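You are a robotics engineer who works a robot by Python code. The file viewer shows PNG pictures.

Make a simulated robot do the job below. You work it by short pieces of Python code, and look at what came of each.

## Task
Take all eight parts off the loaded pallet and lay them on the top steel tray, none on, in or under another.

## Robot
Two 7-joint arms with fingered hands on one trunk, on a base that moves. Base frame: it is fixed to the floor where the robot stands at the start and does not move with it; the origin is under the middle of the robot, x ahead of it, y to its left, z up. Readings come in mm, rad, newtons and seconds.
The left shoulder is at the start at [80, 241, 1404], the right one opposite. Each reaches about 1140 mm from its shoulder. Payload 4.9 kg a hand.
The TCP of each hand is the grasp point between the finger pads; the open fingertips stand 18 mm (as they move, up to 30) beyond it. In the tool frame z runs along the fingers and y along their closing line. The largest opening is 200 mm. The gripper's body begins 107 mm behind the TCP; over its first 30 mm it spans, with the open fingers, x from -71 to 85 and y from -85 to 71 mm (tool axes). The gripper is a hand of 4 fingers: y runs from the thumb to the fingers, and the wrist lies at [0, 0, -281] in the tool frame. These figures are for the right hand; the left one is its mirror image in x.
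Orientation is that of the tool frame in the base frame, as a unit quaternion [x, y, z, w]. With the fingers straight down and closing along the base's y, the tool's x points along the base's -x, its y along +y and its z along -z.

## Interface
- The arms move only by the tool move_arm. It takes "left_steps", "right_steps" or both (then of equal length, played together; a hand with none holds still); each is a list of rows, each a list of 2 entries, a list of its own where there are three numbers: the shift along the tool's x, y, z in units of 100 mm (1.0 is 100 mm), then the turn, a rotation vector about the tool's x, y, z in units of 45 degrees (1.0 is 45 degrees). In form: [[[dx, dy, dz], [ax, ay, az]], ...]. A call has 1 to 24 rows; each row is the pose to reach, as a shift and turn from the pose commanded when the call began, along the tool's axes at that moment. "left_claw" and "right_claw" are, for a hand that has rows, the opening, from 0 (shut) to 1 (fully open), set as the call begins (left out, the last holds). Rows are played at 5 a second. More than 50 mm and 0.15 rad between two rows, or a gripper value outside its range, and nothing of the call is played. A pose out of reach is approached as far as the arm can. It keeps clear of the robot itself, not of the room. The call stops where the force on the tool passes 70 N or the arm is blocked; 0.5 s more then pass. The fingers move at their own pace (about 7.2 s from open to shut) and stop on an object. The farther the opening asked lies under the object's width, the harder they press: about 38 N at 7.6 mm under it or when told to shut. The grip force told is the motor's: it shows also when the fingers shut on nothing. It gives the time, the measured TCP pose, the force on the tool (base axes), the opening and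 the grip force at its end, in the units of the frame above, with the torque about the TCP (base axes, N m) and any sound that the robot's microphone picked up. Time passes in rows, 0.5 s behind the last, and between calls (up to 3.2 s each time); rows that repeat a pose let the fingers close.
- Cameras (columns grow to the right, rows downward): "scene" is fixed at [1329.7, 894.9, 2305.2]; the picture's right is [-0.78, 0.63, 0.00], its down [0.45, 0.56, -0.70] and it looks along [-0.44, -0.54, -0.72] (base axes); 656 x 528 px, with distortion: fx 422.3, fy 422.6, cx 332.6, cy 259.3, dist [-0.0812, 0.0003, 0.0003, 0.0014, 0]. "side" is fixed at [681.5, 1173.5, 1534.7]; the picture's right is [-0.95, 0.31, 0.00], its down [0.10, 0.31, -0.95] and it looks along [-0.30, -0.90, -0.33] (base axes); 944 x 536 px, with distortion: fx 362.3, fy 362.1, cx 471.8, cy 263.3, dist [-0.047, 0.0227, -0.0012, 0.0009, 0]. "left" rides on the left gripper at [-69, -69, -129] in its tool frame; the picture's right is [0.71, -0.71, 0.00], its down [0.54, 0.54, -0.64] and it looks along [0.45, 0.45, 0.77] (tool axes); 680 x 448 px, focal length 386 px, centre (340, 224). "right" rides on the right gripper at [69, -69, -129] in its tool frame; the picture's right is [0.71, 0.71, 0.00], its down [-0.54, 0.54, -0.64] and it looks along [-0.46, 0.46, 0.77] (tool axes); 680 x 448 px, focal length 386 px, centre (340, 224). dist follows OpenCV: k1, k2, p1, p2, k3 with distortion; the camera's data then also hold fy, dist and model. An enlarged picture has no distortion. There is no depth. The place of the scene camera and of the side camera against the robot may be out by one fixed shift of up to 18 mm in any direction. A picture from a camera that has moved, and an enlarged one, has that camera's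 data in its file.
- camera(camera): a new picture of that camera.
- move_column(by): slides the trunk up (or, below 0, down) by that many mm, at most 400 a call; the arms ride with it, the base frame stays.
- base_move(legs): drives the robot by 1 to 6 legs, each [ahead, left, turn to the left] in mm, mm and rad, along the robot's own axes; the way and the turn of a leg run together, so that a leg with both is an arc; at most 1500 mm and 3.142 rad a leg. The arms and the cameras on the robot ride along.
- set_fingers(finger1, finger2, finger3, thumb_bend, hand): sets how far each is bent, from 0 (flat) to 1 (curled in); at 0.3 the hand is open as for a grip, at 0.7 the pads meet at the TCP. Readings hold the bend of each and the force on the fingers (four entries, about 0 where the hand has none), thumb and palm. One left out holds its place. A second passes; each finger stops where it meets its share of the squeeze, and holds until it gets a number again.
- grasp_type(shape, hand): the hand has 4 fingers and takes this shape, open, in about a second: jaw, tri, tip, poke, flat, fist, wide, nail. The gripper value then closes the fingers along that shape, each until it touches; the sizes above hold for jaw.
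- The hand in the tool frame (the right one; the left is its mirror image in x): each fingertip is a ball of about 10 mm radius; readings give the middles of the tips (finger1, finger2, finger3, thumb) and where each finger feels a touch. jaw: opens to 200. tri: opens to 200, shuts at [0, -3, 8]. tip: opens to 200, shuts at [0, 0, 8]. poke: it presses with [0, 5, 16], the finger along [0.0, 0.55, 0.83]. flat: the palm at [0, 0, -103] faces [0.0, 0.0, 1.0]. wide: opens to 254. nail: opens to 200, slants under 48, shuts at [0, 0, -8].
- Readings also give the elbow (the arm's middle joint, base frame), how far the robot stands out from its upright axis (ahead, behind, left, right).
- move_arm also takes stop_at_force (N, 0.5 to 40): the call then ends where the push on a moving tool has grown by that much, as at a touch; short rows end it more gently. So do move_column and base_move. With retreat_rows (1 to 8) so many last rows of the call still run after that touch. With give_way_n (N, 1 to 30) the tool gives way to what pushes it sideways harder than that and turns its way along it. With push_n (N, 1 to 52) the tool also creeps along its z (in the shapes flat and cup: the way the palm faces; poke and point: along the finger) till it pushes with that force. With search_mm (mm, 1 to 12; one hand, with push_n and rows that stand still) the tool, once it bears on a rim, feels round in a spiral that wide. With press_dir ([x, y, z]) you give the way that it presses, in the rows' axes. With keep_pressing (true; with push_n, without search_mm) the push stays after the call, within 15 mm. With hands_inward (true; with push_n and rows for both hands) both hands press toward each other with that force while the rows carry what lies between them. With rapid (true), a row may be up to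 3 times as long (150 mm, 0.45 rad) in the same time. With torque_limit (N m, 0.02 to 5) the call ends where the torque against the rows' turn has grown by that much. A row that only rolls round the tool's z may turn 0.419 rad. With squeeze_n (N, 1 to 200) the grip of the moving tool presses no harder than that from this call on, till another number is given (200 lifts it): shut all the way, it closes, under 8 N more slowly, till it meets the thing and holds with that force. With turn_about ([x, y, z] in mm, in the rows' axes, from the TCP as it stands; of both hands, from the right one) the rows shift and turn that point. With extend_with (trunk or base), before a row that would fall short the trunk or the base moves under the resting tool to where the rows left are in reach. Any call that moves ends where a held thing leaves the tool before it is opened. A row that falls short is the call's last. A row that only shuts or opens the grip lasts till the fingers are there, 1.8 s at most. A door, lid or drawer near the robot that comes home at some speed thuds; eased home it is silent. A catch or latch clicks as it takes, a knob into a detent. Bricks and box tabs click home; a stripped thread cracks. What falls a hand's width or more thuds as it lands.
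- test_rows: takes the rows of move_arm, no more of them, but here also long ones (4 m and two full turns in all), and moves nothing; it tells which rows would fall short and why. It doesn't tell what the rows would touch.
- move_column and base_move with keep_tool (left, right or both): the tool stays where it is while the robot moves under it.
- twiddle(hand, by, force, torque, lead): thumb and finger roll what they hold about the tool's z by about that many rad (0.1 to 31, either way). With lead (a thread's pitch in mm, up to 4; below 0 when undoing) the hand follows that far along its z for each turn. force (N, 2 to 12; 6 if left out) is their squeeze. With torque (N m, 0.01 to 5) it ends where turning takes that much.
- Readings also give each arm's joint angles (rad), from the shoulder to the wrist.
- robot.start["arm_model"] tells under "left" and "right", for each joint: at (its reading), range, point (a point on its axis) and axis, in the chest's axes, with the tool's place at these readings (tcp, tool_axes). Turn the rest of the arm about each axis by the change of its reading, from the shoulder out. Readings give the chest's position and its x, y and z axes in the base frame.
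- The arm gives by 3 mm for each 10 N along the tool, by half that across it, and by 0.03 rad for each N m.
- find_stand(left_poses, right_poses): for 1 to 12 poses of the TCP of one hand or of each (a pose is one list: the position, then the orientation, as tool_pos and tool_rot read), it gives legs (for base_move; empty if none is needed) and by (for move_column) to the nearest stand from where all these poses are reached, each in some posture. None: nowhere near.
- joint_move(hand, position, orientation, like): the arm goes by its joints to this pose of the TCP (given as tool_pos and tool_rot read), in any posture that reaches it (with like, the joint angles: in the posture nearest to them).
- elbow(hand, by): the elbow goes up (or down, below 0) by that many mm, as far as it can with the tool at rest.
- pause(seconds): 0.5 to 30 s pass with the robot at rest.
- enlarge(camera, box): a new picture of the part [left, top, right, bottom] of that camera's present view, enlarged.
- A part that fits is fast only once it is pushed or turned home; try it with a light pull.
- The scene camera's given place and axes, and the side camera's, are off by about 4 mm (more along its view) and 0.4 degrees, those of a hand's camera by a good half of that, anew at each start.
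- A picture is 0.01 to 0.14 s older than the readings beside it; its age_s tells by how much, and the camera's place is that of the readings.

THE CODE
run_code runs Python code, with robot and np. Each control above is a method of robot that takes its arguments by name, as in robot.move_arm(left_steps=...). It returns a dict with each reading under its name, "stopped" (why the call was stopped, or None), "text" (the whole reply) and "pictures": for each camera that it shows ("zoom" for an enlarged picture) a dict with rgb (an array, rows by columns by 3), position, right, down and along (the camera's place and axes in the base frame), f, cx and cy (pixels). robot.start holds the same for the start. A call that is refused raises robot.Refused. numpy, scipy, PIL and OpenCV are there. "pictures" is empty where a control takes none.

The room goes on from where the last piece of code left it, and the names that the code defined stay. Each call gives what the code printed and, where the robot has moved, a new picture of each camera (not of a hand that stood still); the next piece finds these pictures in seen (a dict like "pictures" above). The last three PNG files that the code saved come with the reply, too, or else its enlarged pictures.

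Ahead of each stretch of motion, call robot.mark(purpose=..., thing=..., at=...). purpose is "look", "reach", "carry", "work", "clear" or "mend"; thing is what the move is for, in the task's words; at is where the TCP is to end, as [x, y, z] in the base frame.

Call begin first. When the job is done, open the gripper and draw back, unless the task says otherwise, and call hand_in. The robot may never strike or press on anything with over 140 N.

Request:
begin()

```text
The code runs in /workdir/runs/start0.
time: 0.0
left_tool_pos: [671.2, 92.3, 1177.7]
left_tool_rot: [0.0, 1.0, 0.001, 0.0]
left_ft_force: [-0.7, 0.1, 0.2]
left_wrist_torque: [0.01, -0.05, -0.02]
left_width: 200.1
left_grasp_force: 0.1
left_shape: jaw
left_bend: [0.3, 0.3, 0.3, 0.3]
left_finger forces: [0.0, 0.0, 0.1, 0.0, 0.0, 0.1]
left_fingertips: [[-109.9, -0.2, 8.1], [-0.1, 110.1, 7.5], [109.4, 0.9, 8.1], [-0.3, -109.9, 8.2]]
left_joint angles: [0.572, 1.972, -1.81, 1.784, -1.215, 1.269, -0.463]
left_elbow: [451.7, 432.3, 1568.6]
right_tool_pos: [375.3, -655.2, 1214.0]
right_tool_rot: [0.0, 1.0, 0.001, 0.0]
right_ft_force: [0.0, 0.1, -0.6]
right_wrist_torque: [0.03, -0.04, 0.02]
right_width: 199.8
right_grasp_force: 0.1
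right_shape: jaw
right_bend: [0.3, 0.3, 0.3, 0.3]
right_finger forces: [0.1, 0.0, 0.1, 0.0, 0.1, 0.1]
right_fingertips: [[108.7, -0.2, 7.8], [0.6, 109.0, 7.6], [-108.6, -0.4, 7.4], [0.2, -110.1, 7.7]]
right_joint angles: [-0.028, 1.735, 1.463, 2.065, 1.379, 1.588, -0.476]
right_elbow: [522.7, -268.5, 1480.1]
trunk travel left (down, up): [-422.0, 418.0]
robot x, y, heading: [0.3, 1.5, -0.001]
stands out: [792.0, 300.0, 517.0, 777.0]
chest position: [6.9, -0.7, 1403.3]
chest axes: [[1.0, 0.0, -0.0049], [0.0, 1.0, 0.0007], [0.0049, -0.0007, 1.0]]
at 0 s; pictures: scene, right, left, side
```

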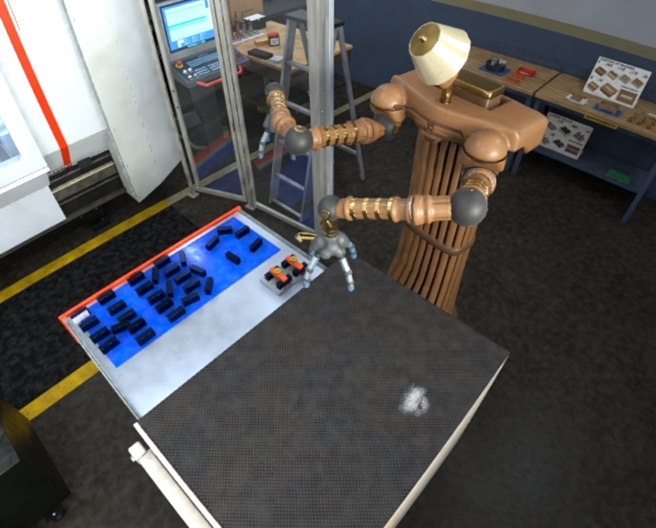

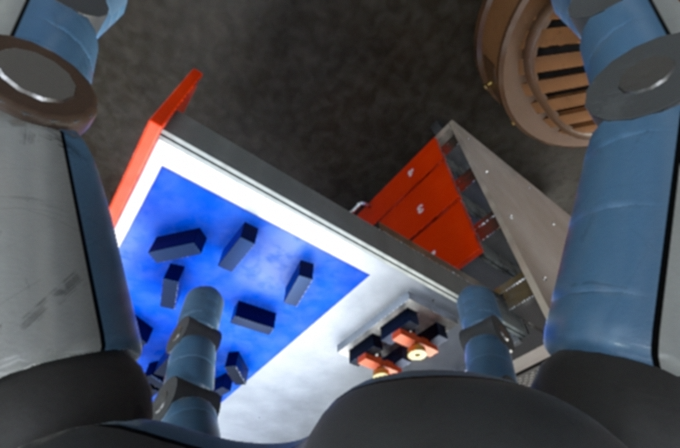

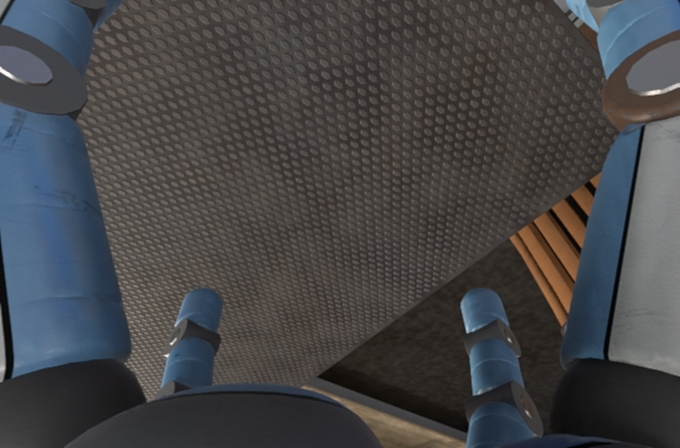

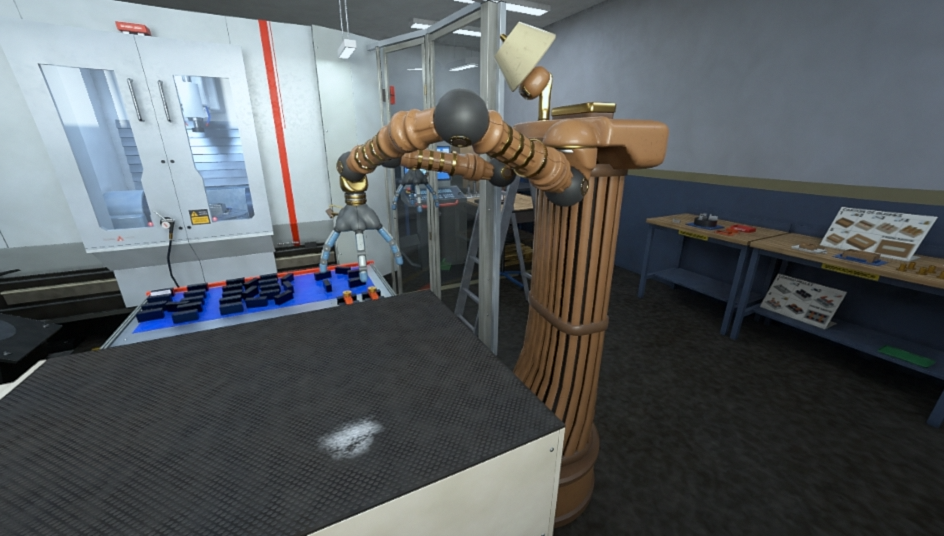

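```python
r=robot.enlarge(camera="scene", box=[240,230,340,310])
from PIL import Image
Image.fromarray(r['pictures']['zoom']['rgb']).save('a.png')
r=robot.enlarge(camera="scene", box=[40,190,340,430])
Image.fromarray(r['pictures']['zoom']['rgb']).save('b.png')
r=robot.enlarge(camera="right", box=[320,280,480,400])
Image.fromarray(r['pictures']['zoom']['rgb']).save('c.png')
print(r['text'])
print(robot.start.keys())
print(robot.start['arm_model'])
```

```text
3.73 times; it has an f, cx and cy of its own
dict_keys(['stopped', 'text', 'time', 'left_tool_pos', 'left_tool_rot', 'left_ft_force', 'left_wrist_torque', 'left_width', 'left_grasp_force', 'left_shape', 'left_bend', 'left_finger forces', 'left_fingertips', 'left_joint angles', 'left_elbow', 'right_tool_pos', 'right_tool_rot', 'right_ft_force', 'right_wrist_torque', 'right_width', 'right_grasp_force', 'right_shape', 'right_bend', 'right_finger forces', 'right_fingertips', 'right_joint angles', 'right_elbow', 'trunk travel left (down, up)', 'robot x, y, heading', 'stands out', 'chest position', 'chest axes', 'pictures', 'arm_model'])
{'left': {'at': [0.57177, 1.97187, -1.81026, 1.7832, -1.21527, 1.2692, -0.46216], 'range': [[-1.8675, 1.8675], [-1.15192, 2.16421], [-2.56563, 2.56563], [0.03491, 2.56563], [-2.86234, 2.86234], [-2.00713, 2.00713], [-3.00197, 3.00197]], 'point': [[72.6, 242.1, 110.6], [73.1, 242.0, 0.3], [176.8, 308.9, 53.2], [443.5, 433.1, 167.6], [536.6, 333.7, 142.9], [656.9, 93.7, 60.7], [657.5, 93.7, -9.3]], 'axis': [[-0.0049, 0.0007, 1.0], [0.5411, -0.841, 0.0033], [-0.7723, -0.4984, -0.3939], [0.195, 0.4041, -0.8937], [-0.4283, 0.8548, 0.293], [0.8951, 0.4459, 0.0074], [-0.0085, 0.0005, 1.0]], 'slides': [False, False, False, False, False, False, False], 'tcp': [659.3, 93.6, -220.0], 'tool_axes': [[-1.0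, -0.0001, -0.0085], [-0.0001, 1.0, -0.0005], [0.0085, -0.0005, -1.0]]}, 'right': {'at': [-0.02862, 1.73538, 1.46276, 2.0656, 1.37811, 1.58842, -0.47665], 'range': [[-1.8675, 1.8675], [-1.15192, 2.16421], [-2.56563, 2.56563], [0.03491, 2.56563], [-2.86234, 2.86234], [-2.00713, 2.00713], [-3.00197, 3.00197]], 'point': [[72.6, -239.8, 111.0], [73.1, -239.9, 0.7], [205.3, -236.1, 23.3], [514.2, -268.4, 80.6], [489.7, -404.3, 90.7], [360.9, -653.6, 94.7], [361.5, -653.7, 24.7]], 'axis': [[0.0049, -0.0007, -1.0], [0.0286, -0.9996, 0.0009], [0.9853, 0.0283, 0.1687], [0.1708, -0.1039, -0.9798], [-0.4589, -0.8884, 0.0142], [0.8885, -0.4588, 0.0081], [0.0087, -0.0008, -1.0]], 'slides': [False, False, False, False, False, False, False], 'tcp': [363.3, -653.9, -186.0], 'tool_axes': [[-1.0, 0.0, -0.0087], [0.0, 1.0, -0.0008], [0.0087, -0.0008, -1.0]]}}
at 0 s; pictures: a.png, b.png, c.png
```

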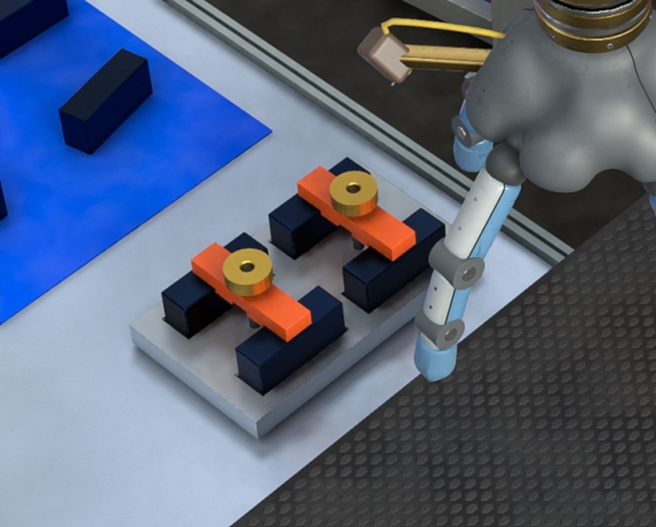

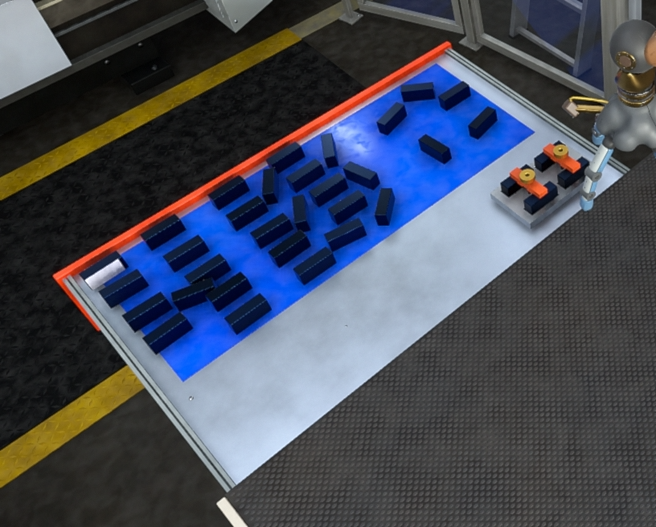

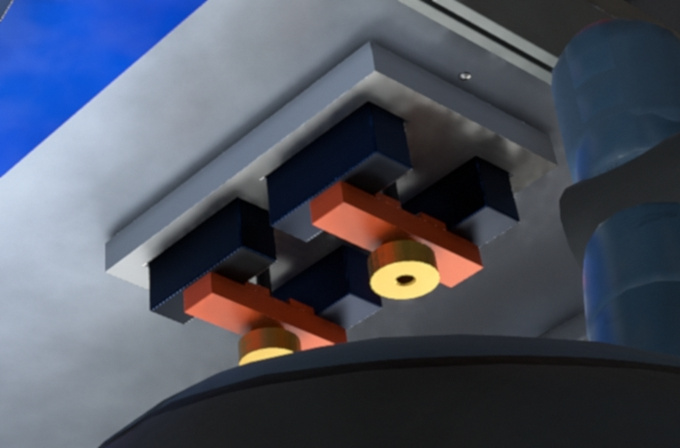

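```python
def zoom(cam,box,name):
    r=robot.enlarge(camera=cam, box=box)
    p=r['pictures']['zoom']
    Image.fromarray(p['rgb']).save(name)
    return p
def gam(p,name,g=0.5,s=1.5):
    a=(p['rgb']/255.)**g*255
    im=Image.fromarray(a.astype(np.uint8)); im=im.resize((int(im.width*s),int(im.height*s)),Image.LANCZOS); im.save(name)
z1=zoom('scene',[255,248,315,298],'a.png');gam(z1,'a.png')
z2=zoom('side',[325,275,395,315],'b.png');gam(z2,'b.png',s=1)
z3=zoom('right',[335,295,455,385],'c.png');gam(z3,'c.png')
print({k:v for k,v in z1.items() if k!='rgb'})
```

```text
{'position': array([1329.7,  894.9, 2305.2]), 'right': array([-0.7762,  0.6305,  0.    ]), 'down': array([ 0.4523,  0.5568, -0.6967]), 'along': array([-0.4393, -0.5408, -0.7174]), 'f': 4448.4, 'cx': 830.9, 'cy': 118.8, 'age_s': 0.074}
at 0 s; pictures: a.png, b.png, c.png
```

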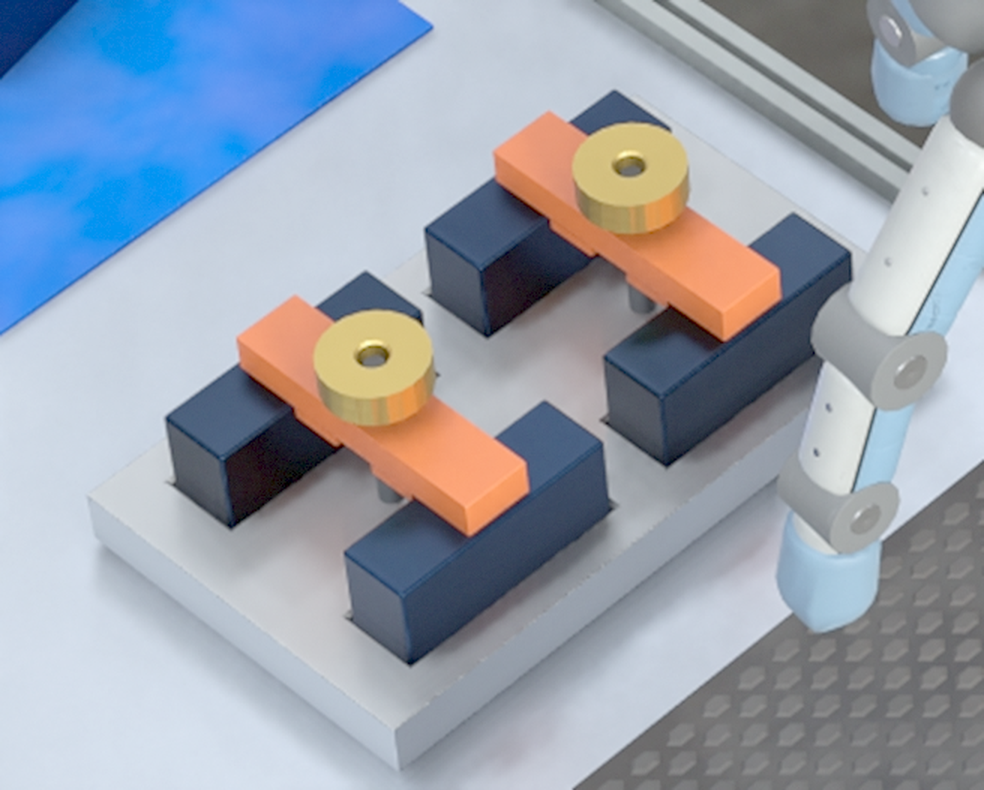

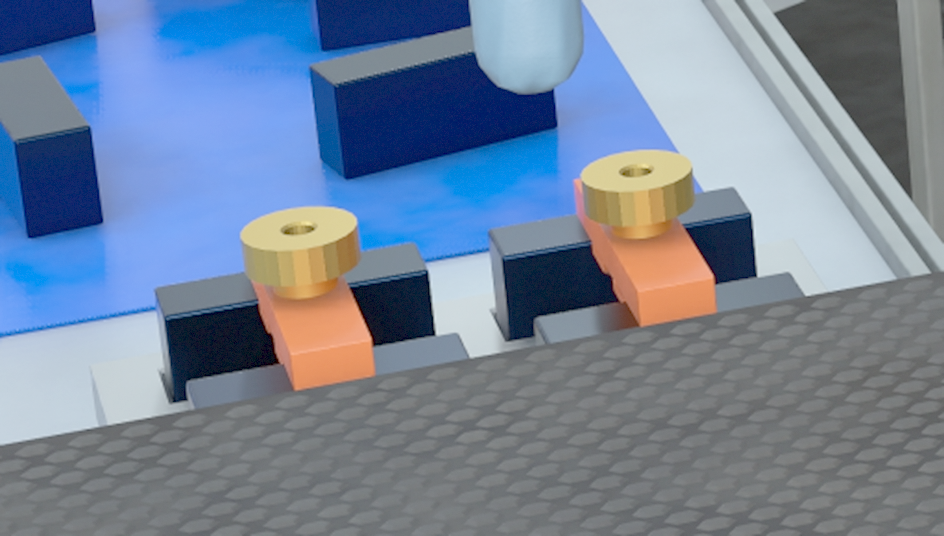

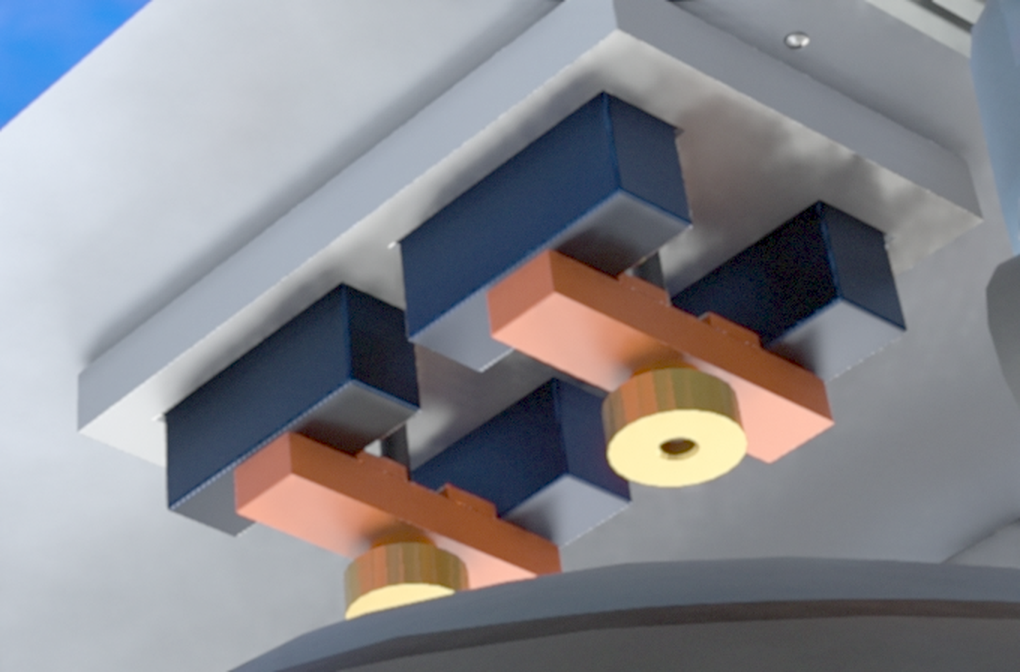

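```python
import cv2
from scipy.spatial.transform import Rotation as Rot
def ray(p,u,v):
    fy=p.get('fy',p['f'])
    x=(u-p['cx'])/p['f']; y=(v-p['cy'])/fy
    if 'dist' in p and p['dist'] is not None:
        K=np.array([[p['f'],0,p['cx']],[0,fy,p['cy']],[0,0,1]])
        x,y=cv2.undistortPoints(np.array([[[u,v]]],float),K,np.array(p['dist'],float))[0,0]
    d=np.array(p['along'])+x*np.array(p['right'])+y*np.array(p['down'])
    return np.array(p['position'],float),d/np.linalg.norm(d)
def tri(obs):
    A=np.zeros((3,3));b=np.zeros(3);R=[]
    for p,u,v in obs:
        o,d=ray(p,u,v);M=np.eye(3)-np.outer(d,d);A+=M;b+=M@o;R.append((o,M))
    X=np.linalg.solve(A,b)
    return X.round(1),[round(float(np.linalg.norm(M@(X-o))),1) for o,M in R]
def onz(p,u,v,z):
    o,d=ray(p,u,v);return (o+d*(z-o[2])/d[2]).round(1)
def proj(p,X):
    d=np.array(X,float)-p['position'];z=d@p['along']
    return np.array([p['cx']+p['f']*(d@p['right'])/z,p['cy']+p.get('fy',p['f'])*(d@p['down'])/z]).T
S=lambda u,v:(z1,(u+.5)/1.5-.5,(v+.5)/1.5-.5)
D=lambda u,v:(z2,u,v)
H=lambda u,v:(z3,(u+.5)/1.5-.5,(v+.5)/1.5-.5)
print('nut near',tri([S(629,164),D(637,171),H(678,447)]),tri([S(629,164),H(678,447)]),tri([S(629,164),D(637,171)]))
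print('nut far',tri([S(373,353),D(299,229)]))
print('strap near corner -y +x',tri([S(495,153),D(574,181),H(491,334)]))
print('strap near corner +y +x',tri([S(724,310),D(638,290),H(770,462)]))
print('strap near corner +y -x',tri([S(779,269),D(714,281),H(832,422)]))
print('strap far corner -y +x',tri([S(238,338),H(236,512)]))
print('strap far corner +y +x',tri([S(468,506),D(291,355)]))
print('block top -y+x',tri([S(425,229),D(489,230),H(409,339)]))
print('block top -y-x',tri([S(615,90),D(734,187),H(620,189)]))
print('block2 top -y+x',tri([S(166,417),D(156,287),H(169,508)]))
print('block2 top -y-x',tri([S(366,271),D(416,243),H(352,379)]))
print('pallet top -y +x',tri([S(88,494),D(91,364),H(79,431)]))
print('pallet bot -y +x',tri([S(95,535),H(79,374)]))
print('pallet top -y -x',tri([D(797,239),H(618,29)]))
print(robot.start['pictures']['scene'].keys())
```

```text
nut near (array([ 641. , -210.9,  977.4]), [9.0, 3.4, 8.0]) (array([ 640.7, -212.1,  979.9]), [8.2, 8.2]) (array([ 640.6, -227.7,  966.7]), [0.2, 0.2])
nut far (array([ 737.7, -211.5,  968.1]), [0.3, 0.3])
strap near corner -y +x (array([ 658.8, -253.2,  959.2]), [9.0, 3.2, 7.8])
strap near corner +y +x (array([ 645. , -163.9,  959.4]), [8.2, 3.6, 7.4])
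strap near corner +y -x (array([ 623.7, -167.2,  958.6]), [8.3, 4.4, 7.1])
strap far corner -y +x (array([ 754. , -239. ,  961.5]), [8.5, 8.5])
strap far corner +y +x (array([ 741.7, -163.2,  949.8]), [0.8, 0.8])
block top -y+x (array([ 685.2, -250.7,  947.4]), [9.3, 3.1, 8.0])
block top -y-x (array([ 611.4, -262.5,  947.5]), [9.3, 3.7, 7.7])
block2 top -y+x (array([ 780.5, -235.8,  947.3]), [9.5, 2.3, 8.7])
block2 top -y-x (array([ 706.7, -247.4,  947.2]), [9.7, 3.0, 8.4])
pallet top -y +x (array([ 802.2, -247. ,  920.6]), [9.8, 2.5, 8.8])
pallet bot -y +x (array([ 801.7, -247.9,  905.4]), [9.2, 9.2])
pallet top -y -x (array([ 591.6, -270.6,  919.5]), [0.9, 0.9])
dict_keys(['position', 'right', 'down', 'along', 'f', 'cx', 'cy', 'fy', 'dist', 'model', 'age_s', 'rgb'])
at 0 s; pictures: none, as the robot has not moved
```

```python
za=zoom('scene',[290,225,370,300],'a.png');gam(za,'a.png',g=.7,s=1.5)
zb=zoom('side',[305,215,415,290],'b.png');gam(zb,'b.png',g=.7,s=1)
zc=zoom('side',[380,170,460,220],'c.png');gam(zc,'c.png',g=.7,s=1)
st=robot.start
for h in ['left','right']:
    R=Rot.from_quat(st[h+'_tool_rot']).as_matrix()
    T=np.array(st[h+'_tool_pos'])+np.array(st[h+'_fingertips'])@R.T
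    print(h,T.round(1))
    print((proj(za,T)*1.5).round(0).tolist(),proj(zb,T).round(0).tolist(),proj(zc,T).round(0).tolist())
```

```text
left [[ 781.1   92.1 1169.6]
 [ 671.3  202.4 1170.4]
 [ 561.8   93.2 1169.6]
 [ 671.5  -17.6 1169.3]]
[[280.0, 649.0], [744.0, 685.0], [774.0, 355.0], [340.0, 322.0]] [[218.0, 395.0], [506.0, 455.0], [753.0, 341.0], [483.0, 293.0]] [[-552.0, 1070.0], [-120.0, 1161.0], [251.0, 990.0], [-154.0, 917.0]]
right [[ 266.6 -655.4 1206.2]
 [ 374.7 -546.2 1206.6]
 [ 483.9 -655.6 1206.6]
 [ 375.1 -765.3 1206.1]]
[[196.0, -868.0], [145.0, -689.0], [-195.0, -708.0], [-127.0, -886.0]] [[1020.0, -63.0], [901.0, -28.0], [719.0, -46.0], [847.0, -79.0]] [[652.0, 384.0], [473.0, 436.0], [200.0, 408.0], [392.0, 359.0]]
at 0 s; pictures: a.png, b.png, c.png
```

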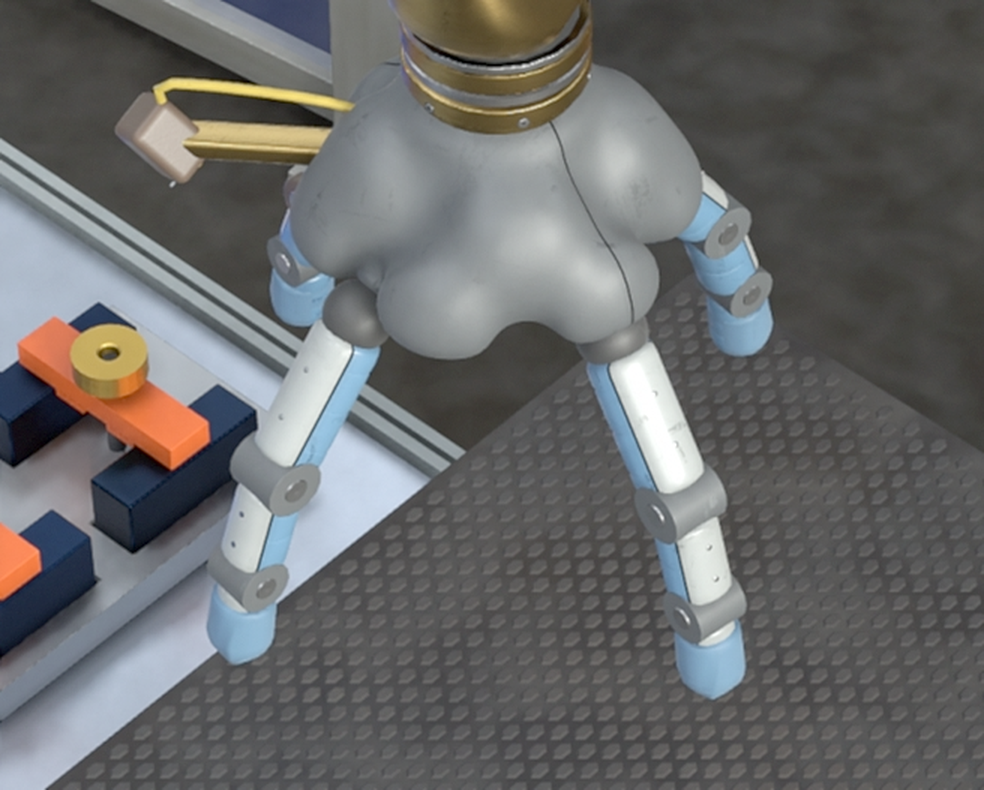

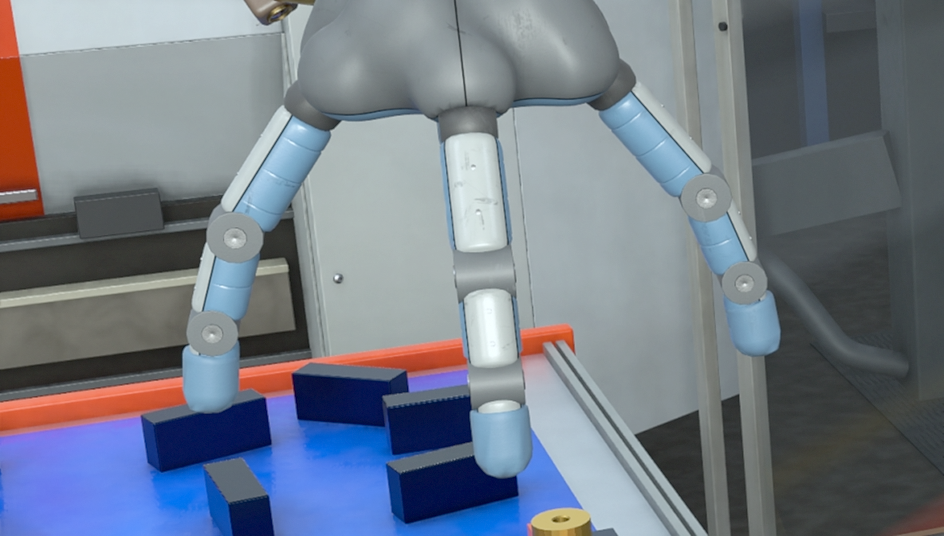

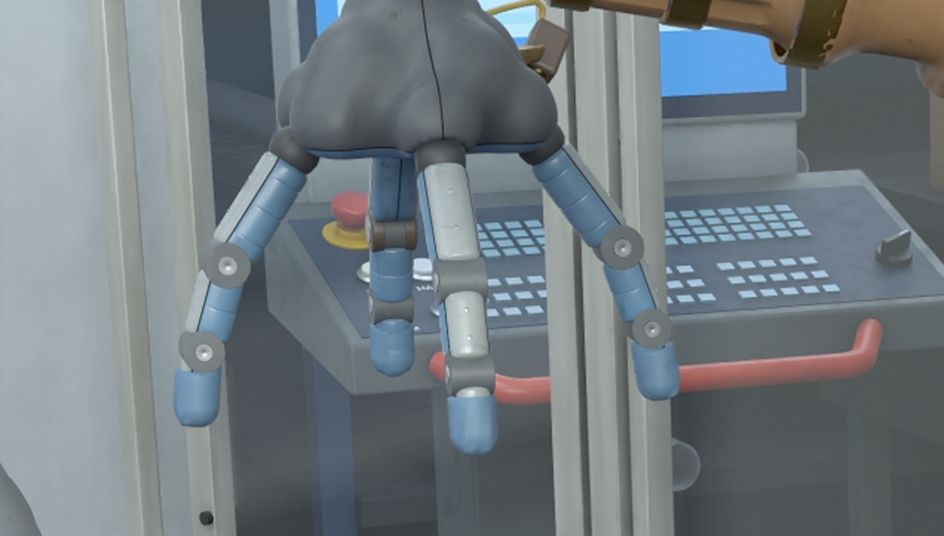

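```python
from scipy.optimize import least_squares
def corr(p,dp,dr):
    q=dict(p);R=Rot.from_rotvec(dr).as_matrix()
    q['position']=np.array(p['position'])+dp
    for k in['right','down','along']:q[k]=R@np.array(p[k])
    return q
tips={}
for h in ['left','right']:
    R=Rot.from_quat(st[h+'_tool_rot']).as_matrix()
    tips[h]=np.array(st[h+'_tool_pos'])+np.array(st[h+'_fingertips'])@R.T
s15=lambda u,v:((u+.5)/1.5-.5,(v+.5)/1.5-.5)
known=[('s',za,*s15(241,634),tips['left'][0]),('s',za,*s15(711,668),tips['left'][1]),('s',za,*s15(741,328),tips['left'][2]),('s',za,*s15(303,298),tips['left'][3]),
('d',zb,210,388,tips['left'][0]),('d',zb,502,451,tips['left'][1]),('d',zb,755,332,tips['left'][2]),
('d',zc,657,380,tips['right'][0]),('d',zc,473,432,tips['right'][1]),('d',zc,196,405,tips['right'][2]),('d',zc,392,356,tips['right'][3])]
pts={'nutA':[('s',)+S(629,164),('d',)+D(637,171),('h',)+H(678,447)],
'nutB':[('s',)+S(373,353),('d',)+D(299,229)],
'sA-y+x':[('s',)+S(495,153),('d',)+D(574,181),('h',)+H(491,334)],
'sA+y+x':[('s',)+S(724,310),('d',)+D(638,290),('h',)+H(770,462)],
'sA+y-x':[('s',)+S(779,269),('d',)+D(714,281),('h',)+H(832,422)],
'sA-y-x':[('s',)+S(550,111),('h',)+H(554,292)],
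'sB-y+x':[('s',)+S(238,338),('h',)+H(236,512)],
'sB-y-x':[('s',)+S(295,295),('h',)+H(291,474)],
'sB+y+x':[('s',)+S(468,506),('d',)+D(291,355)],
'sB+y-x':[('s',)+S(526,461),('d',)+D(372,345)],
'b1-y+x':[('s',)+S(425,229),('d',)+D(489,230),('h',)+H(409,339)],
'b1-y-x':[('s',)+S(615,90),('d',)+D(734,187),('h',)+H(620,189)],
'b1+y+x':[('s',)+S(481,268),('d',)+D(502,256),('h',)+H(481,372)],
'b1+y-x':[('d',)+D(751,212),('h',)+H(692,224)],
'b2-y+x':[('s',)+S(604,356),('d',)+D(534,319)],
'b2-y-x':[('s',)+S(793,212),('d',)+D(789,272),('h',)+H(838,297)],
'b2+y-x':[('s',)+S(850,252),('h',)+H(906,329)],
'b3-y+x':[('s',)+S(166,417),('d',)+D(156,287),('h',)+H(169,508)],
'b3-y-x':[('s',)+S(366,271),('d',)+D(416,243),('h',)+H(352,379)],
'b3+y+x':[('s',)+S(222,458),('d',)+D(161,316),('h',)+H(237,535)],
'b3+y-x':[('d',)+D(429,269),('h',)+H(419,409)],
'b4-y+x':[('s',)+S(344,553),('d',)+D(186,381)],
'b4-y-x':[('s',)+S(544,401),('d',)+D(458,334),('h',)+H(562,473)],
'pal-y+x':[('s',)+S(88,494),('d',)+D(91,364),('h',)+H(79,431)],
'palb-y+x':[('s',)+S(95,535),('h',)+H(79,374)],
'pal-y-x':[('d',)+D(797,239),('h',)+H(618,29)]}
def cams(x):
    return {'s':(x[0:3]+x[3:6],x[6:9]),'d':(x[0:3]+x[9:12],x[12:15]),'h':(x[15:18],x[18:21])}
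def res(x):
    C=cams(x);r=[]
    for c,p,u,v,X in known:
        o,d=ray(corr(p,*C[c]),u,v);r+=list(np.cross(d,X-o)/1.0)
    for n,ob in pts.items():
        rs=[ray(corr(p,*C[c]),u,v) for c,p,u,v in ob]
        A=sum(np.eye(3)-np.outer(d,d) for o,d in rs);b=sum((np.eye(3)-np.outer(d,d))@o for o,d in rs)
        X=np.linalg.solve(A,b)
        for o,d in rs:r+=list(np.cross(d,X-o)/.4)
    a=np.radians(.3)
    sig=np.array([10]*3+[3]*3+[a]*3+[3]*3+[a]*3+[1.7]*3+[a*.55]*3)
    return np.r_[r,x/sig]
sol=least_squares(res,np.zeros(21),x_scale=[10]*6+[.01]*3+[10]*3+[.01]*3+[10]*3+[.01]*3)
CC=cams(sol.x);print(sol.cost,{k:(v[0].round(1),np.degrees(v[1]).round(2)) for k,v in CC.items()})
P={}
for n,ob in pts.items():
    P[n],e=tri([(corr(p,*CC[c]),u,v) for c,p,u,v in ob]);print(n,P[n],e)
```

```text
33.225664922766434 {'s': (array([ -2.8,  -5.8, -11.2]), array([ 0.23,  0.02, -0.57])), 'd': (array([ -0.6, -12.6, -11.1]), array([-0.19,  0.12, -0.01])), 'h': (array([-0.2,  0.6,  1.4]), array([ 0.12, -0.13, -0.02]))}
nutA [ 639.7 -199.1  977.8] [0.4, 0.0, 0.4]
nutB [ 734.3 -185.9  977.5] [0.1, 0.1]
sA-y+x [ 656.9 -242.   959.5] [0.3, 0.2, 0.3]
sA+y+x [ 643.7 -152.3  960.2] [0.2, 0.2, 0.1]
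sA+y-x [ 622.6 -155.3  959.3] [0.5, 0.6, 0.3]
sA-y-x [ 635.6 -245.2  959.7] [0.1, 0.1]
sB-y+x [ 751.7 -228.3  960.1] [0.3, 0.3]
sB-y-x [ 730.5 -231.5  960. ] [0.1, 0.1]
sB+y+x [ 738.2 -138.9  959.5] [0.3, 0.3]
sB+y-x [ 716.6 -143.3  957.7] [0.6, 0.6]
b1-y+x [ 683.  -240.   947.8] [0.2, 0.2, 0.1]
b1-y-x [ 609.9 -250.9  947.6] [0.3, 0.4, 0.2]
b1+y+x [ 679.8 -217.4  948.2] [0.1, 0.2, 0.2]
b1+y-x [ 606.4 -229.1  947.9] [0.3, 0.3]
b2-y+x [ 672.9 -169.   948. ] [0.1, 0.1]
b2-y-x [ 599.9 -180.4  947.5] [0.2, 0.3, 0.1]
b2+y-x [ 596.6 -157.9  947.2] [0.3, 0.3]
b3-y+x [ 777.2 -226.4  948. ] [0.3, 0.2, 0.1]
b3-y-x [ 704.3 -237.1  947.7] [0.4, 0.4, 0.1]
b3+y+x [ 774.5 -204.   948. ] [0.4, 0.8, 0.5]
b3+y-x [ 701.  -215.6  948. ] [0.2, 0.2]
b4-y+x [ 767.7 -155.3  948.1] [0.2, 0.2]
b4-y-x [ 694.7 -166.7  947.3] [0.2, 0.5, 0.6]
pal-y+x [ 798.6 -238.   921.4] [0.1, 0.1, 0.1]
palb-y+x [ 798.7 -238.1  904.3] [0.1, 0.1]
pal-y-x [ 591.8 -268.1  921.2] [0.5, 0.5]
at 0 s; pictures: none, as the robot has not moved
```

```python
cs=lambda p:corr(p,*CC['s']);cd=lambda p:corr(p,*CC['d']);ch=lambda p:corr(p,*CC['h'])
sc=cs(st['pictures']['scene']);sd=cd(st['pictures']['side'])
print('cab corner -x+y',tri([(sc,509,353),(sd,565,428)]))
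print('cab corner -x-y',tri([(cs(za),*s15(712,280)),(sd,427,290)]))
print('cab corner +x-y',tri([(sc,135,423),(sd,44,362)]))
for uv in [(0,333),(432,28),(595,0),(900,195)]:print(uv,onz(cs(z1),*s15(*uv),904))
for uv in [(573,165),(688,165),(629,122),(629,207)]:print('nut',uv,onz(cs(z1),*s15(*uv),977.7))
for uv in [(580,171),(693,171)]:print('nut',uv,onz(cd(z2),*uv,977.7))
for uv in [(607,447),(747,447),(678,409),(678,487)]:print('nut',uv,onz(ch(z3),*s15(*uv),977.7))
for uv in [(396,726),(88,494)]:print('pal',uv,onz(cs(z1),*s15(*uv),921.3))
for uv in [(117,367),(279,249),(235,216),(137,417),(66,318)]:print('tray',uv,onz(sc,*uv,904))
z4=zoom('scene',[90,250,330,430],'a.png');gam(z4,'a.png',g=.8,s=1.5)
z5=zoom('side',[310,260,370,295],'b.png');gam(z5,'b.png',g=.6,s=1)
z6=zoom('right',[330,100,600,400],'c.png');gam(z6,'c.png',g=.6,s=1.5)
```

```text
cab corner -x+y (array([328.9, 684.4, 988.7]), [0.1, 0.1])
cab corner -x-y (array([ 448. ,  -46.9, 1009. ]), [5.2, 5.2])
cab corner +x-y (array([1472.9,   81. ,  991.2]), [1.2, 1.2])
(0, 333) [ 778.2 -319.5  904. ]
(432, 28) [ 613.6 -342.8  904. ]
(595, 0) [ 569.4 -321.8  904. ]
(900, 195) [ 548.6 -200.4  904. ]
nut (573, 165) [ 652.1 -208.8  977.7]
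nut (688, 165) [ 627.8 -188.7  977.7]
nut (629, 122) [ 630.5 -212.5  977.7]
nut (629, 207) [ 649.7 -186.1  977.7]
nut (580, 171) [ 655.6 -204.6  977.7]
nut (693, 171) [ 624.  -194.2  977.7]
nut (607, 447) [ 651.1 -210.5  977.7]
nut (747, 447) [ 628.1 -187.4  977.7]
nut (678, 409) [ 629.6 -211.5  977.7]
nut (678, 487) [ 650.1 -184.9  977.7]
pal (396, 726) [ 780.3 -117.1  921.3]
pal (88, 494) [ 798.6 -238.2  921.3]
tray (117, 367) [1450.7 -225.   904. ]
tray (279, 249) [ 618.3 -353.6  904. ]
tray (235, 216) [ 655.7 -695.6  904. ]
tray (137, 417) [1467.6    9.6  904. ]
tray (66, 318) [1541.9 -588.   904. ]
at 0 s; pictures: a.png, b.png, c.png
```

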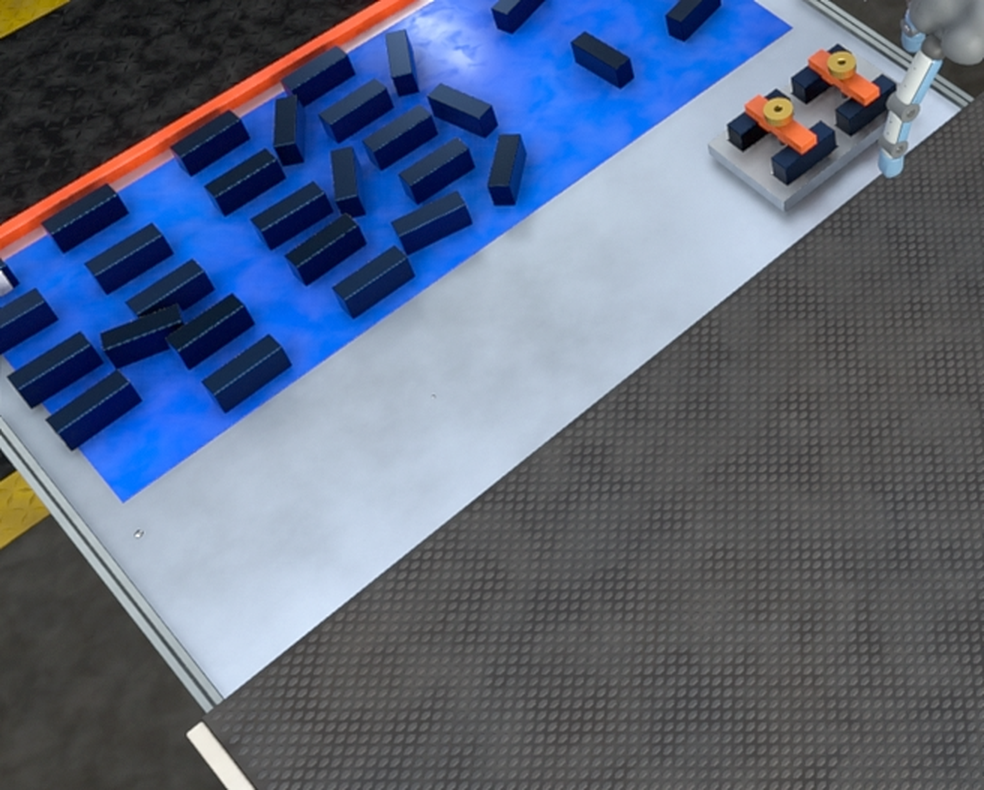

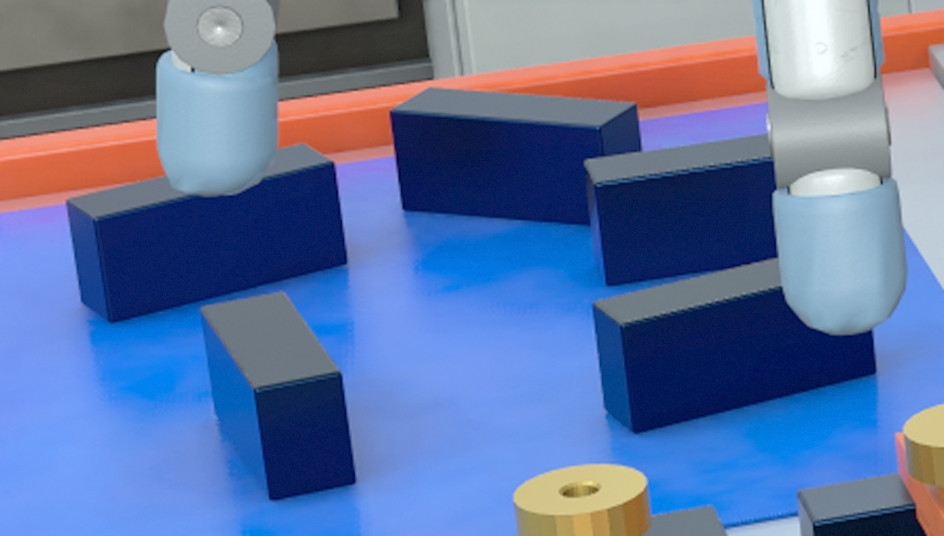

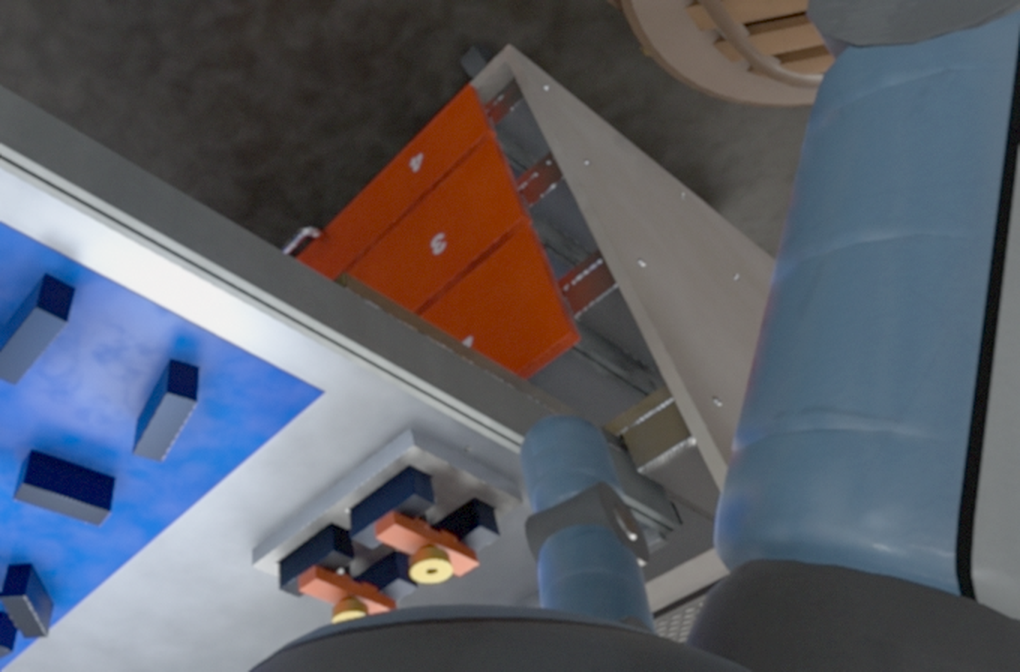

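```python
YAW=np.radians(8.35);O=np.array([687.0,-192.5])
U=np.array([np.cos(YAW),np.sin(YAW)]);V=np.array([-U[1],U[0]])
def W(u,v,z):return np.r_[O+u*U+v*V,z]
def L(X):d=np.array(X)[:2]-O;return np.array([d@U,d@V,X[2]]).round(1)
R0=Rot.from_quat([0,1,0,0])
def RY(a=0):return Rot.from_euler('z',YAW+np.radians(a))*R0
for n in P:print(n,L(P[n]))
print('cab edge',[L(onz(cs(z4),*s15(*uv),990)) for uv in [(984,93),(600,395),(205,713)]],[L(onz(cd(z2),*uv,990)) for uv in [(0,444),(944,272)]])
print('mat edge',[L(onz(cs(z4),*s15(*uv),904)) for uv in [(792,28),(124,502)]])
print('mat corner',L(tri([(cs(z1),*s15(432,28)),(ch(z6),*s15(326,392))])[0]))
print('mat blocks',[L(onz(cs(z4),*s15(*uv),904)) for uv in [(682,41),(620,87),(516,205),(470,218)]])
cmd={'p':np.array(st['right_tool_pos']),'R':Rot.from_quat(st['right_tool_rot'])}
def rows_for(poses):
    Ri=cmd['R'].inv()
    return [[(Ri.apply(np.array(p)-cmd['p'])/100).tolist(),((Ri*R).as_rotvec()/(np.pi/4)).tolist()] for p,R in poses]
t=robot.test_rows(right_steps=rows_for([(W(-48,0,1050),RY()),(W(-48,0,985),RY()),(W(-48,-100,930),RY()),(W(48,0,985),RY()),(W(150,-85,930),RY()),(W(190,-85,930),RY()),(W(170,60,940),RY()),(W(210,60,940),RY()),(W(260,60,940),RY())]))
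print(t['text'])
print(robot.find_stand(right_poses=[list(W(*a))+list(RY().as_quat()) for a in [(-48,0,985),(260,60,940),(260,-85,930)]])['text'])
```

```text
nutA [-4.780e+01  3.000e-01  9.778e+02]
nutB [ 4.780e+01 -3.000e-01  9.775e+02]
sA-y+x [-37.  -44.6 959.5]
sA+y+x [-37.   46.1 960.2]
sA+y-x [-58.3  46.2 959.3]
sA-y-x [-58.5 -44.7 959.7]
sB-y+x [ 58.8 -44.8 960.1]
sB-y-x [ 37.4 -44.9 960. ]
sB+y+x [ 58.4  45.6 959.5]
sB+y-x [ 36.4  44.4 957.7]
b1-y+x [-10.9 -46.4 947.8]
b1-y-x [-84.8 -46.6 947.6]
b1+y+x [-10.7 -23.6 948.2]
b1+y-x [-85.1 -24.5 947.9]
b2-y+x [-10.5  25.3 948. ]
b2-y-x [-84.4  24.6 947.5]
b2+y-x [-84.4  47.4 947.2]
b3-y+x [ 84.3 -46.6 948. ]
b3-y-x [ 10.6 -46.6 947.7]
b3+y+x [ 84.9 -24.1 948. ]
b3+y-x [ 10.5 -24.9 948. ]
b4-y+x [ 85.2  25.1 948.1]
b4-y-x [ 11.4  24.4 947.3]
pal-y+x [103.8 -61.2 921.4]
palb-y+x [103.9 -61.3 904.3]
pal-y-x [-105.2  -61.   921.2]
cab edge [array([-110.2,  156.9,  990. ]), array([408.5, 150.4, 990. ]), array([805.3, 151. , 990. ])] [array([139.8, 138.5, 990. ]), array([-102.1,  140.1,  990. ])]
mat edge [array([ -94.2, -139.2,  904. ]), array([ 753.5, -140.8,  904. ])]
mat corner [ -95.7 -139.5  902.1]
mat blocks [array([   8.5, -219.9,  904. ]), array([ 105.6, -215.5,  904. ]), array([ 292.7, -161.1,  904. ]), array([ 336.8, -183. ,  904. ])]
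right hand would fall short: row 9 (row 9: the arm is stretched; short by 24.0 mm and 0.0 rad; no clear posture reaches the last pose from here; it does with the base 100.0 mm ahead and 0.0 to the left; it does with the tool turned by [0.419, -0.314, 0.0] rad about the base axes; with extend_with the robot looks for a place from which the rows are in reach)
right fingertips at the last pose, as now bent (base frame): [[826.0, -111.0, 931.0], [918.0, 12.0, 931.0], [1042.0, -80.0, 931.0], [950.0, -204.0, 932.0]]
legs: [[75.0, 0.0, 0.0], [0.0, 0.0, 0.524]]
by: -100.0
at 0 s; pictures: scene, side
```

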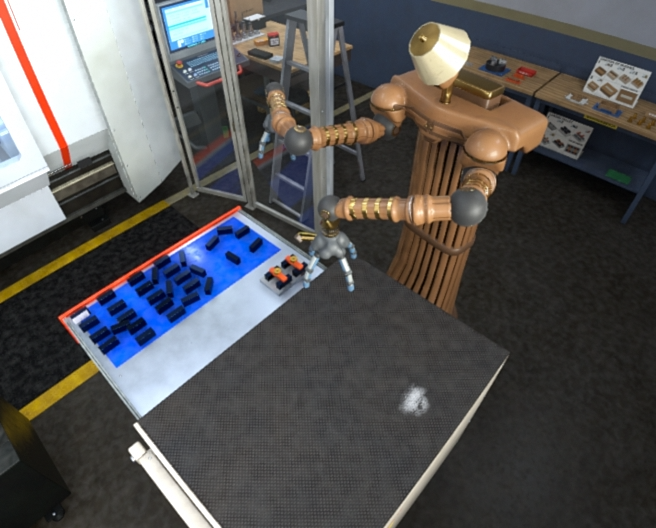

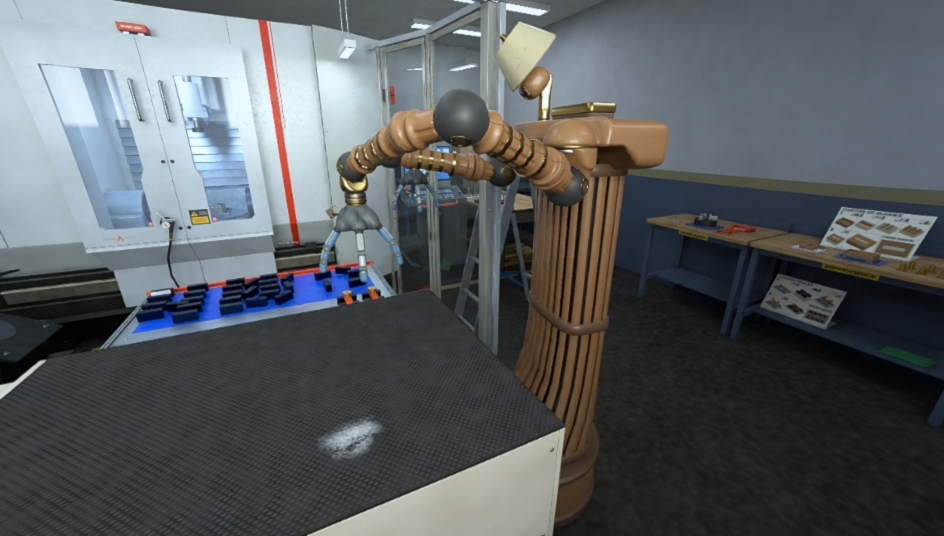

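```python
from scipy.spatial.transform import Slerp
from scipy.interpolate import splprep,splev
def info(r):
    print('t',r['time'],'stop',r['stopped'],'L',L(r['right_tool_pos']).tolist(),'rot',np.degrees((Rot.from_quat(r['right_tool_rot'])*RY().inv()).as_rotvec()).round(2).tolist())
    print(' F',r['right_ft_force'],'T',r['right_wrist_torque'],'w',r['right_width'],'grip',r['right_grasp_force'],'ff',r['right_finger forces'])
    print(' tips',r['right_fingertips'],'bend',r['right_bend'],'q',r['right_joint angles'],'elbow',r['right_elbow'])
def smooth(wps,rad=40):
    wps=[np.array(w,float) for w in wps];out=[wps[0]]
    for i in range(1,len(wps)-1):
        a,b,c=wps[i-1:i+2];la,lc=np.linalg.norm(a-b),np.linalg.norm(c-b)
        rr=rad[i-1] if isinstance(rad,(list,tuple)) else rad
        p=b+(a-b)/la*min(rr,la*(1 if i==1 else .5));q=b+(c-b)/lc*min(rr,lc*(1 if i==len(wps)-2 else .5))
        for t in np.linspace(0,1,20):out.append((1-t)**2*p+2*t*(1-t)*b+t*t*q)
    out.append(wps[-1]);return np.array(out)
def path(wps,R=None,step=35,rad=40,nmin=2):
    c=smooth([cmd['p']]+list(wps),rad);s=np.r_[0,np.cumsum(np.linalg.norm(np.diff(c,axis=0),axis=1))]
    R=cmd['R'] if R is None else R;ang=(cmd['R'].inv()*R).magnitude()
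    n=min(24,max(nmin,int(np.ceil(1.4*max(s[-1]/step,ang/.13)))))
    t=np.arange(1,n+1)/n;f=t-.38*np.sin(2*np.pi*t)/(2*np.pi)
    tt=np.linspace(0,1,201);vv=np.minimum(1,np.minimum(tt,1-tt)/.28+.05);ff=np.r_[0,np.cumsum((vv[1:]+vv[:-1]))];f=np.interp(t,tt,ff/ff[-1])
    sl=Slerp([0,1],Rot.concatenate([cmd['R'],R]))
    return [(np.array([np.interp(x*s[-1],s,c[:,k]) for k in range(3)]),sl(min(1,x))) for x in f]
def sync(r):cmd['p']=np.array(r['right_tool_pos']);cmd['R']=Rot.from_quat(r['right_tool_rot'])
def play(poses,w=None,**kw):
    global last
    if w is not None:kw['right_claw']=w/200
    r=robot.move_arm(right_steps=rows_for(poses),**kw);last=r
    if r['stopped'] or 'push_n' in kw or 'give_way_n' in kw:sync(r)
    else:cmd['p'],cmd['R']=np.array(poses[-1][0]),poses[-1][1]
    info(r);return r
np.set_printoptions(suppress=True)
robot.mark(purpose='reach',thing='near brass nut on the pallet',at=W(-47.8,0,1030).tolist())
r=robot.grasp_type(shape='tip',hand='right');info(r)
r=play(path([W(-47.8,0,1100),W(-47.8,0,1030)],RY(),step=40,rad=70),w=56)
print(r['text'])
```

```text
t 0.9 stop None L [-375.8, -412.1, 1214.0] rot [0.11, 0.01, -8.35]
 F [-0.6, 0.1, 0.3] T [-0.01, 0.01, -0.03] w 199.8 grip 0.1 ff [0.0, 0.0, 0.0, 0.0, 0.1, 0.1]
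 tips [[143.7, -0.3, -10.8], [0.6, 109.0, 7.6], [-143.6, 0.4, -10.9], [0.2, -110.1, 7.7]] bend [0.0, 0.3, 0.0, 0.3] q [-0.03, 1.735, 1.463, 2.066, 1.377, 1.588, -0.476] elbow [522.7, -268.5, 1480.1]
t 6.2 stop None L [-47.5, 0.6, 1028.6] rot [-0.24, 0.1, -0.2]
 F [0.1, 0.3, 0.7] T [-0.02, -0.02, -0.02] w 56.1 grip 0.2 ff [0.0, 0.0, 0.1, 0.0, 0.1, 0.0]
 tips [[145.9, 0.4, -12.7], [-0.1, 37.0, 8.1], [-145.7, 0.1, -13.3], [-0.3, -37.3, 8.4]] bend [0.0, 0.59, 0.0, 0.59] q [-0.99, 1.491, 1.714, 1.923, 1.698, 1.461, 0.483] elbow [361.3, 109.8, 1363.1]
time: 6.2
left_tool_pos: [670.3, 94.7, 1176.2]
left_tool_rot: [0.0, 1.0, 0.0, 0.0]
left_ft_force: [0.2, -0.4, 0.5]
left_wrist_torque: [0.03, 0.0, 0.03]
left_width: 200.1
left_grasp_force: 0.2
left_shape: jaw
left_bend: [0.3, 0.3, 0.3, 0.3]
left_finger forces: [0.1, 0.0, 0.0, 0.0, 0.0, 0.0]
left_fingertips: [[-109.9, -0.2, 8.1], [-0.1, 110.1, 7.5], [109.4, 0.9, 8.1], [-0.3, -109.9, 8.2]]
left_joint angles: [0.571, 1.972, -1.81, 1.782, -1.213, 1.271, -0.463]
left_elbow: [451.1, 433.6, 1568.0]
right_tool_pos: [639.9, -198.8, 1028.6]
right_tool_rot: [-0.071, 0.997, -0.002, -0.001]
right_ft_force: [0.1, 0.3, 0.7]
right_wrist_torque: [-0.02, -0.02, -0.02]
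right_width: 56.1
right_grasp_force: 0.2
right_shape: tip
right_bend: [0.0, 0.59, 0.0, 0.59]
right_finger forces: [0.0, 0.0, 0.1, 0.0, 0.1, 0.0]
right_fingertips: [[145.9, 0.4, -12.7], [-0.1, 37.0, 8.1], [-145.7, 0.1, -13.3], [-0.3, -37.3, 8.4]]
right_joint angles: [-0.99, 1.491, 1.714, 1.923, 1.698, 1.461, 0.483]
right_elbow: [361.3, 109.8, 1363.1]
right joints allow a turn about the tool's z of: [2.443, -3.665]
trunk travel left (down, up): [-422.0, 418.0]
robot x, y, heading: [0.3, 1.5, -0.001]
stands out: [798.0, 300.0, 520.0, 347.0]
chest position: [6.9, 1.0, 1402.8]
chest axes: [[1.0, 0.0, -0.005], [0.0, 1.0, -0.0013], [0.005, 0.0013, 1.0]]
at 6 s; pictures: scene, right, side
```

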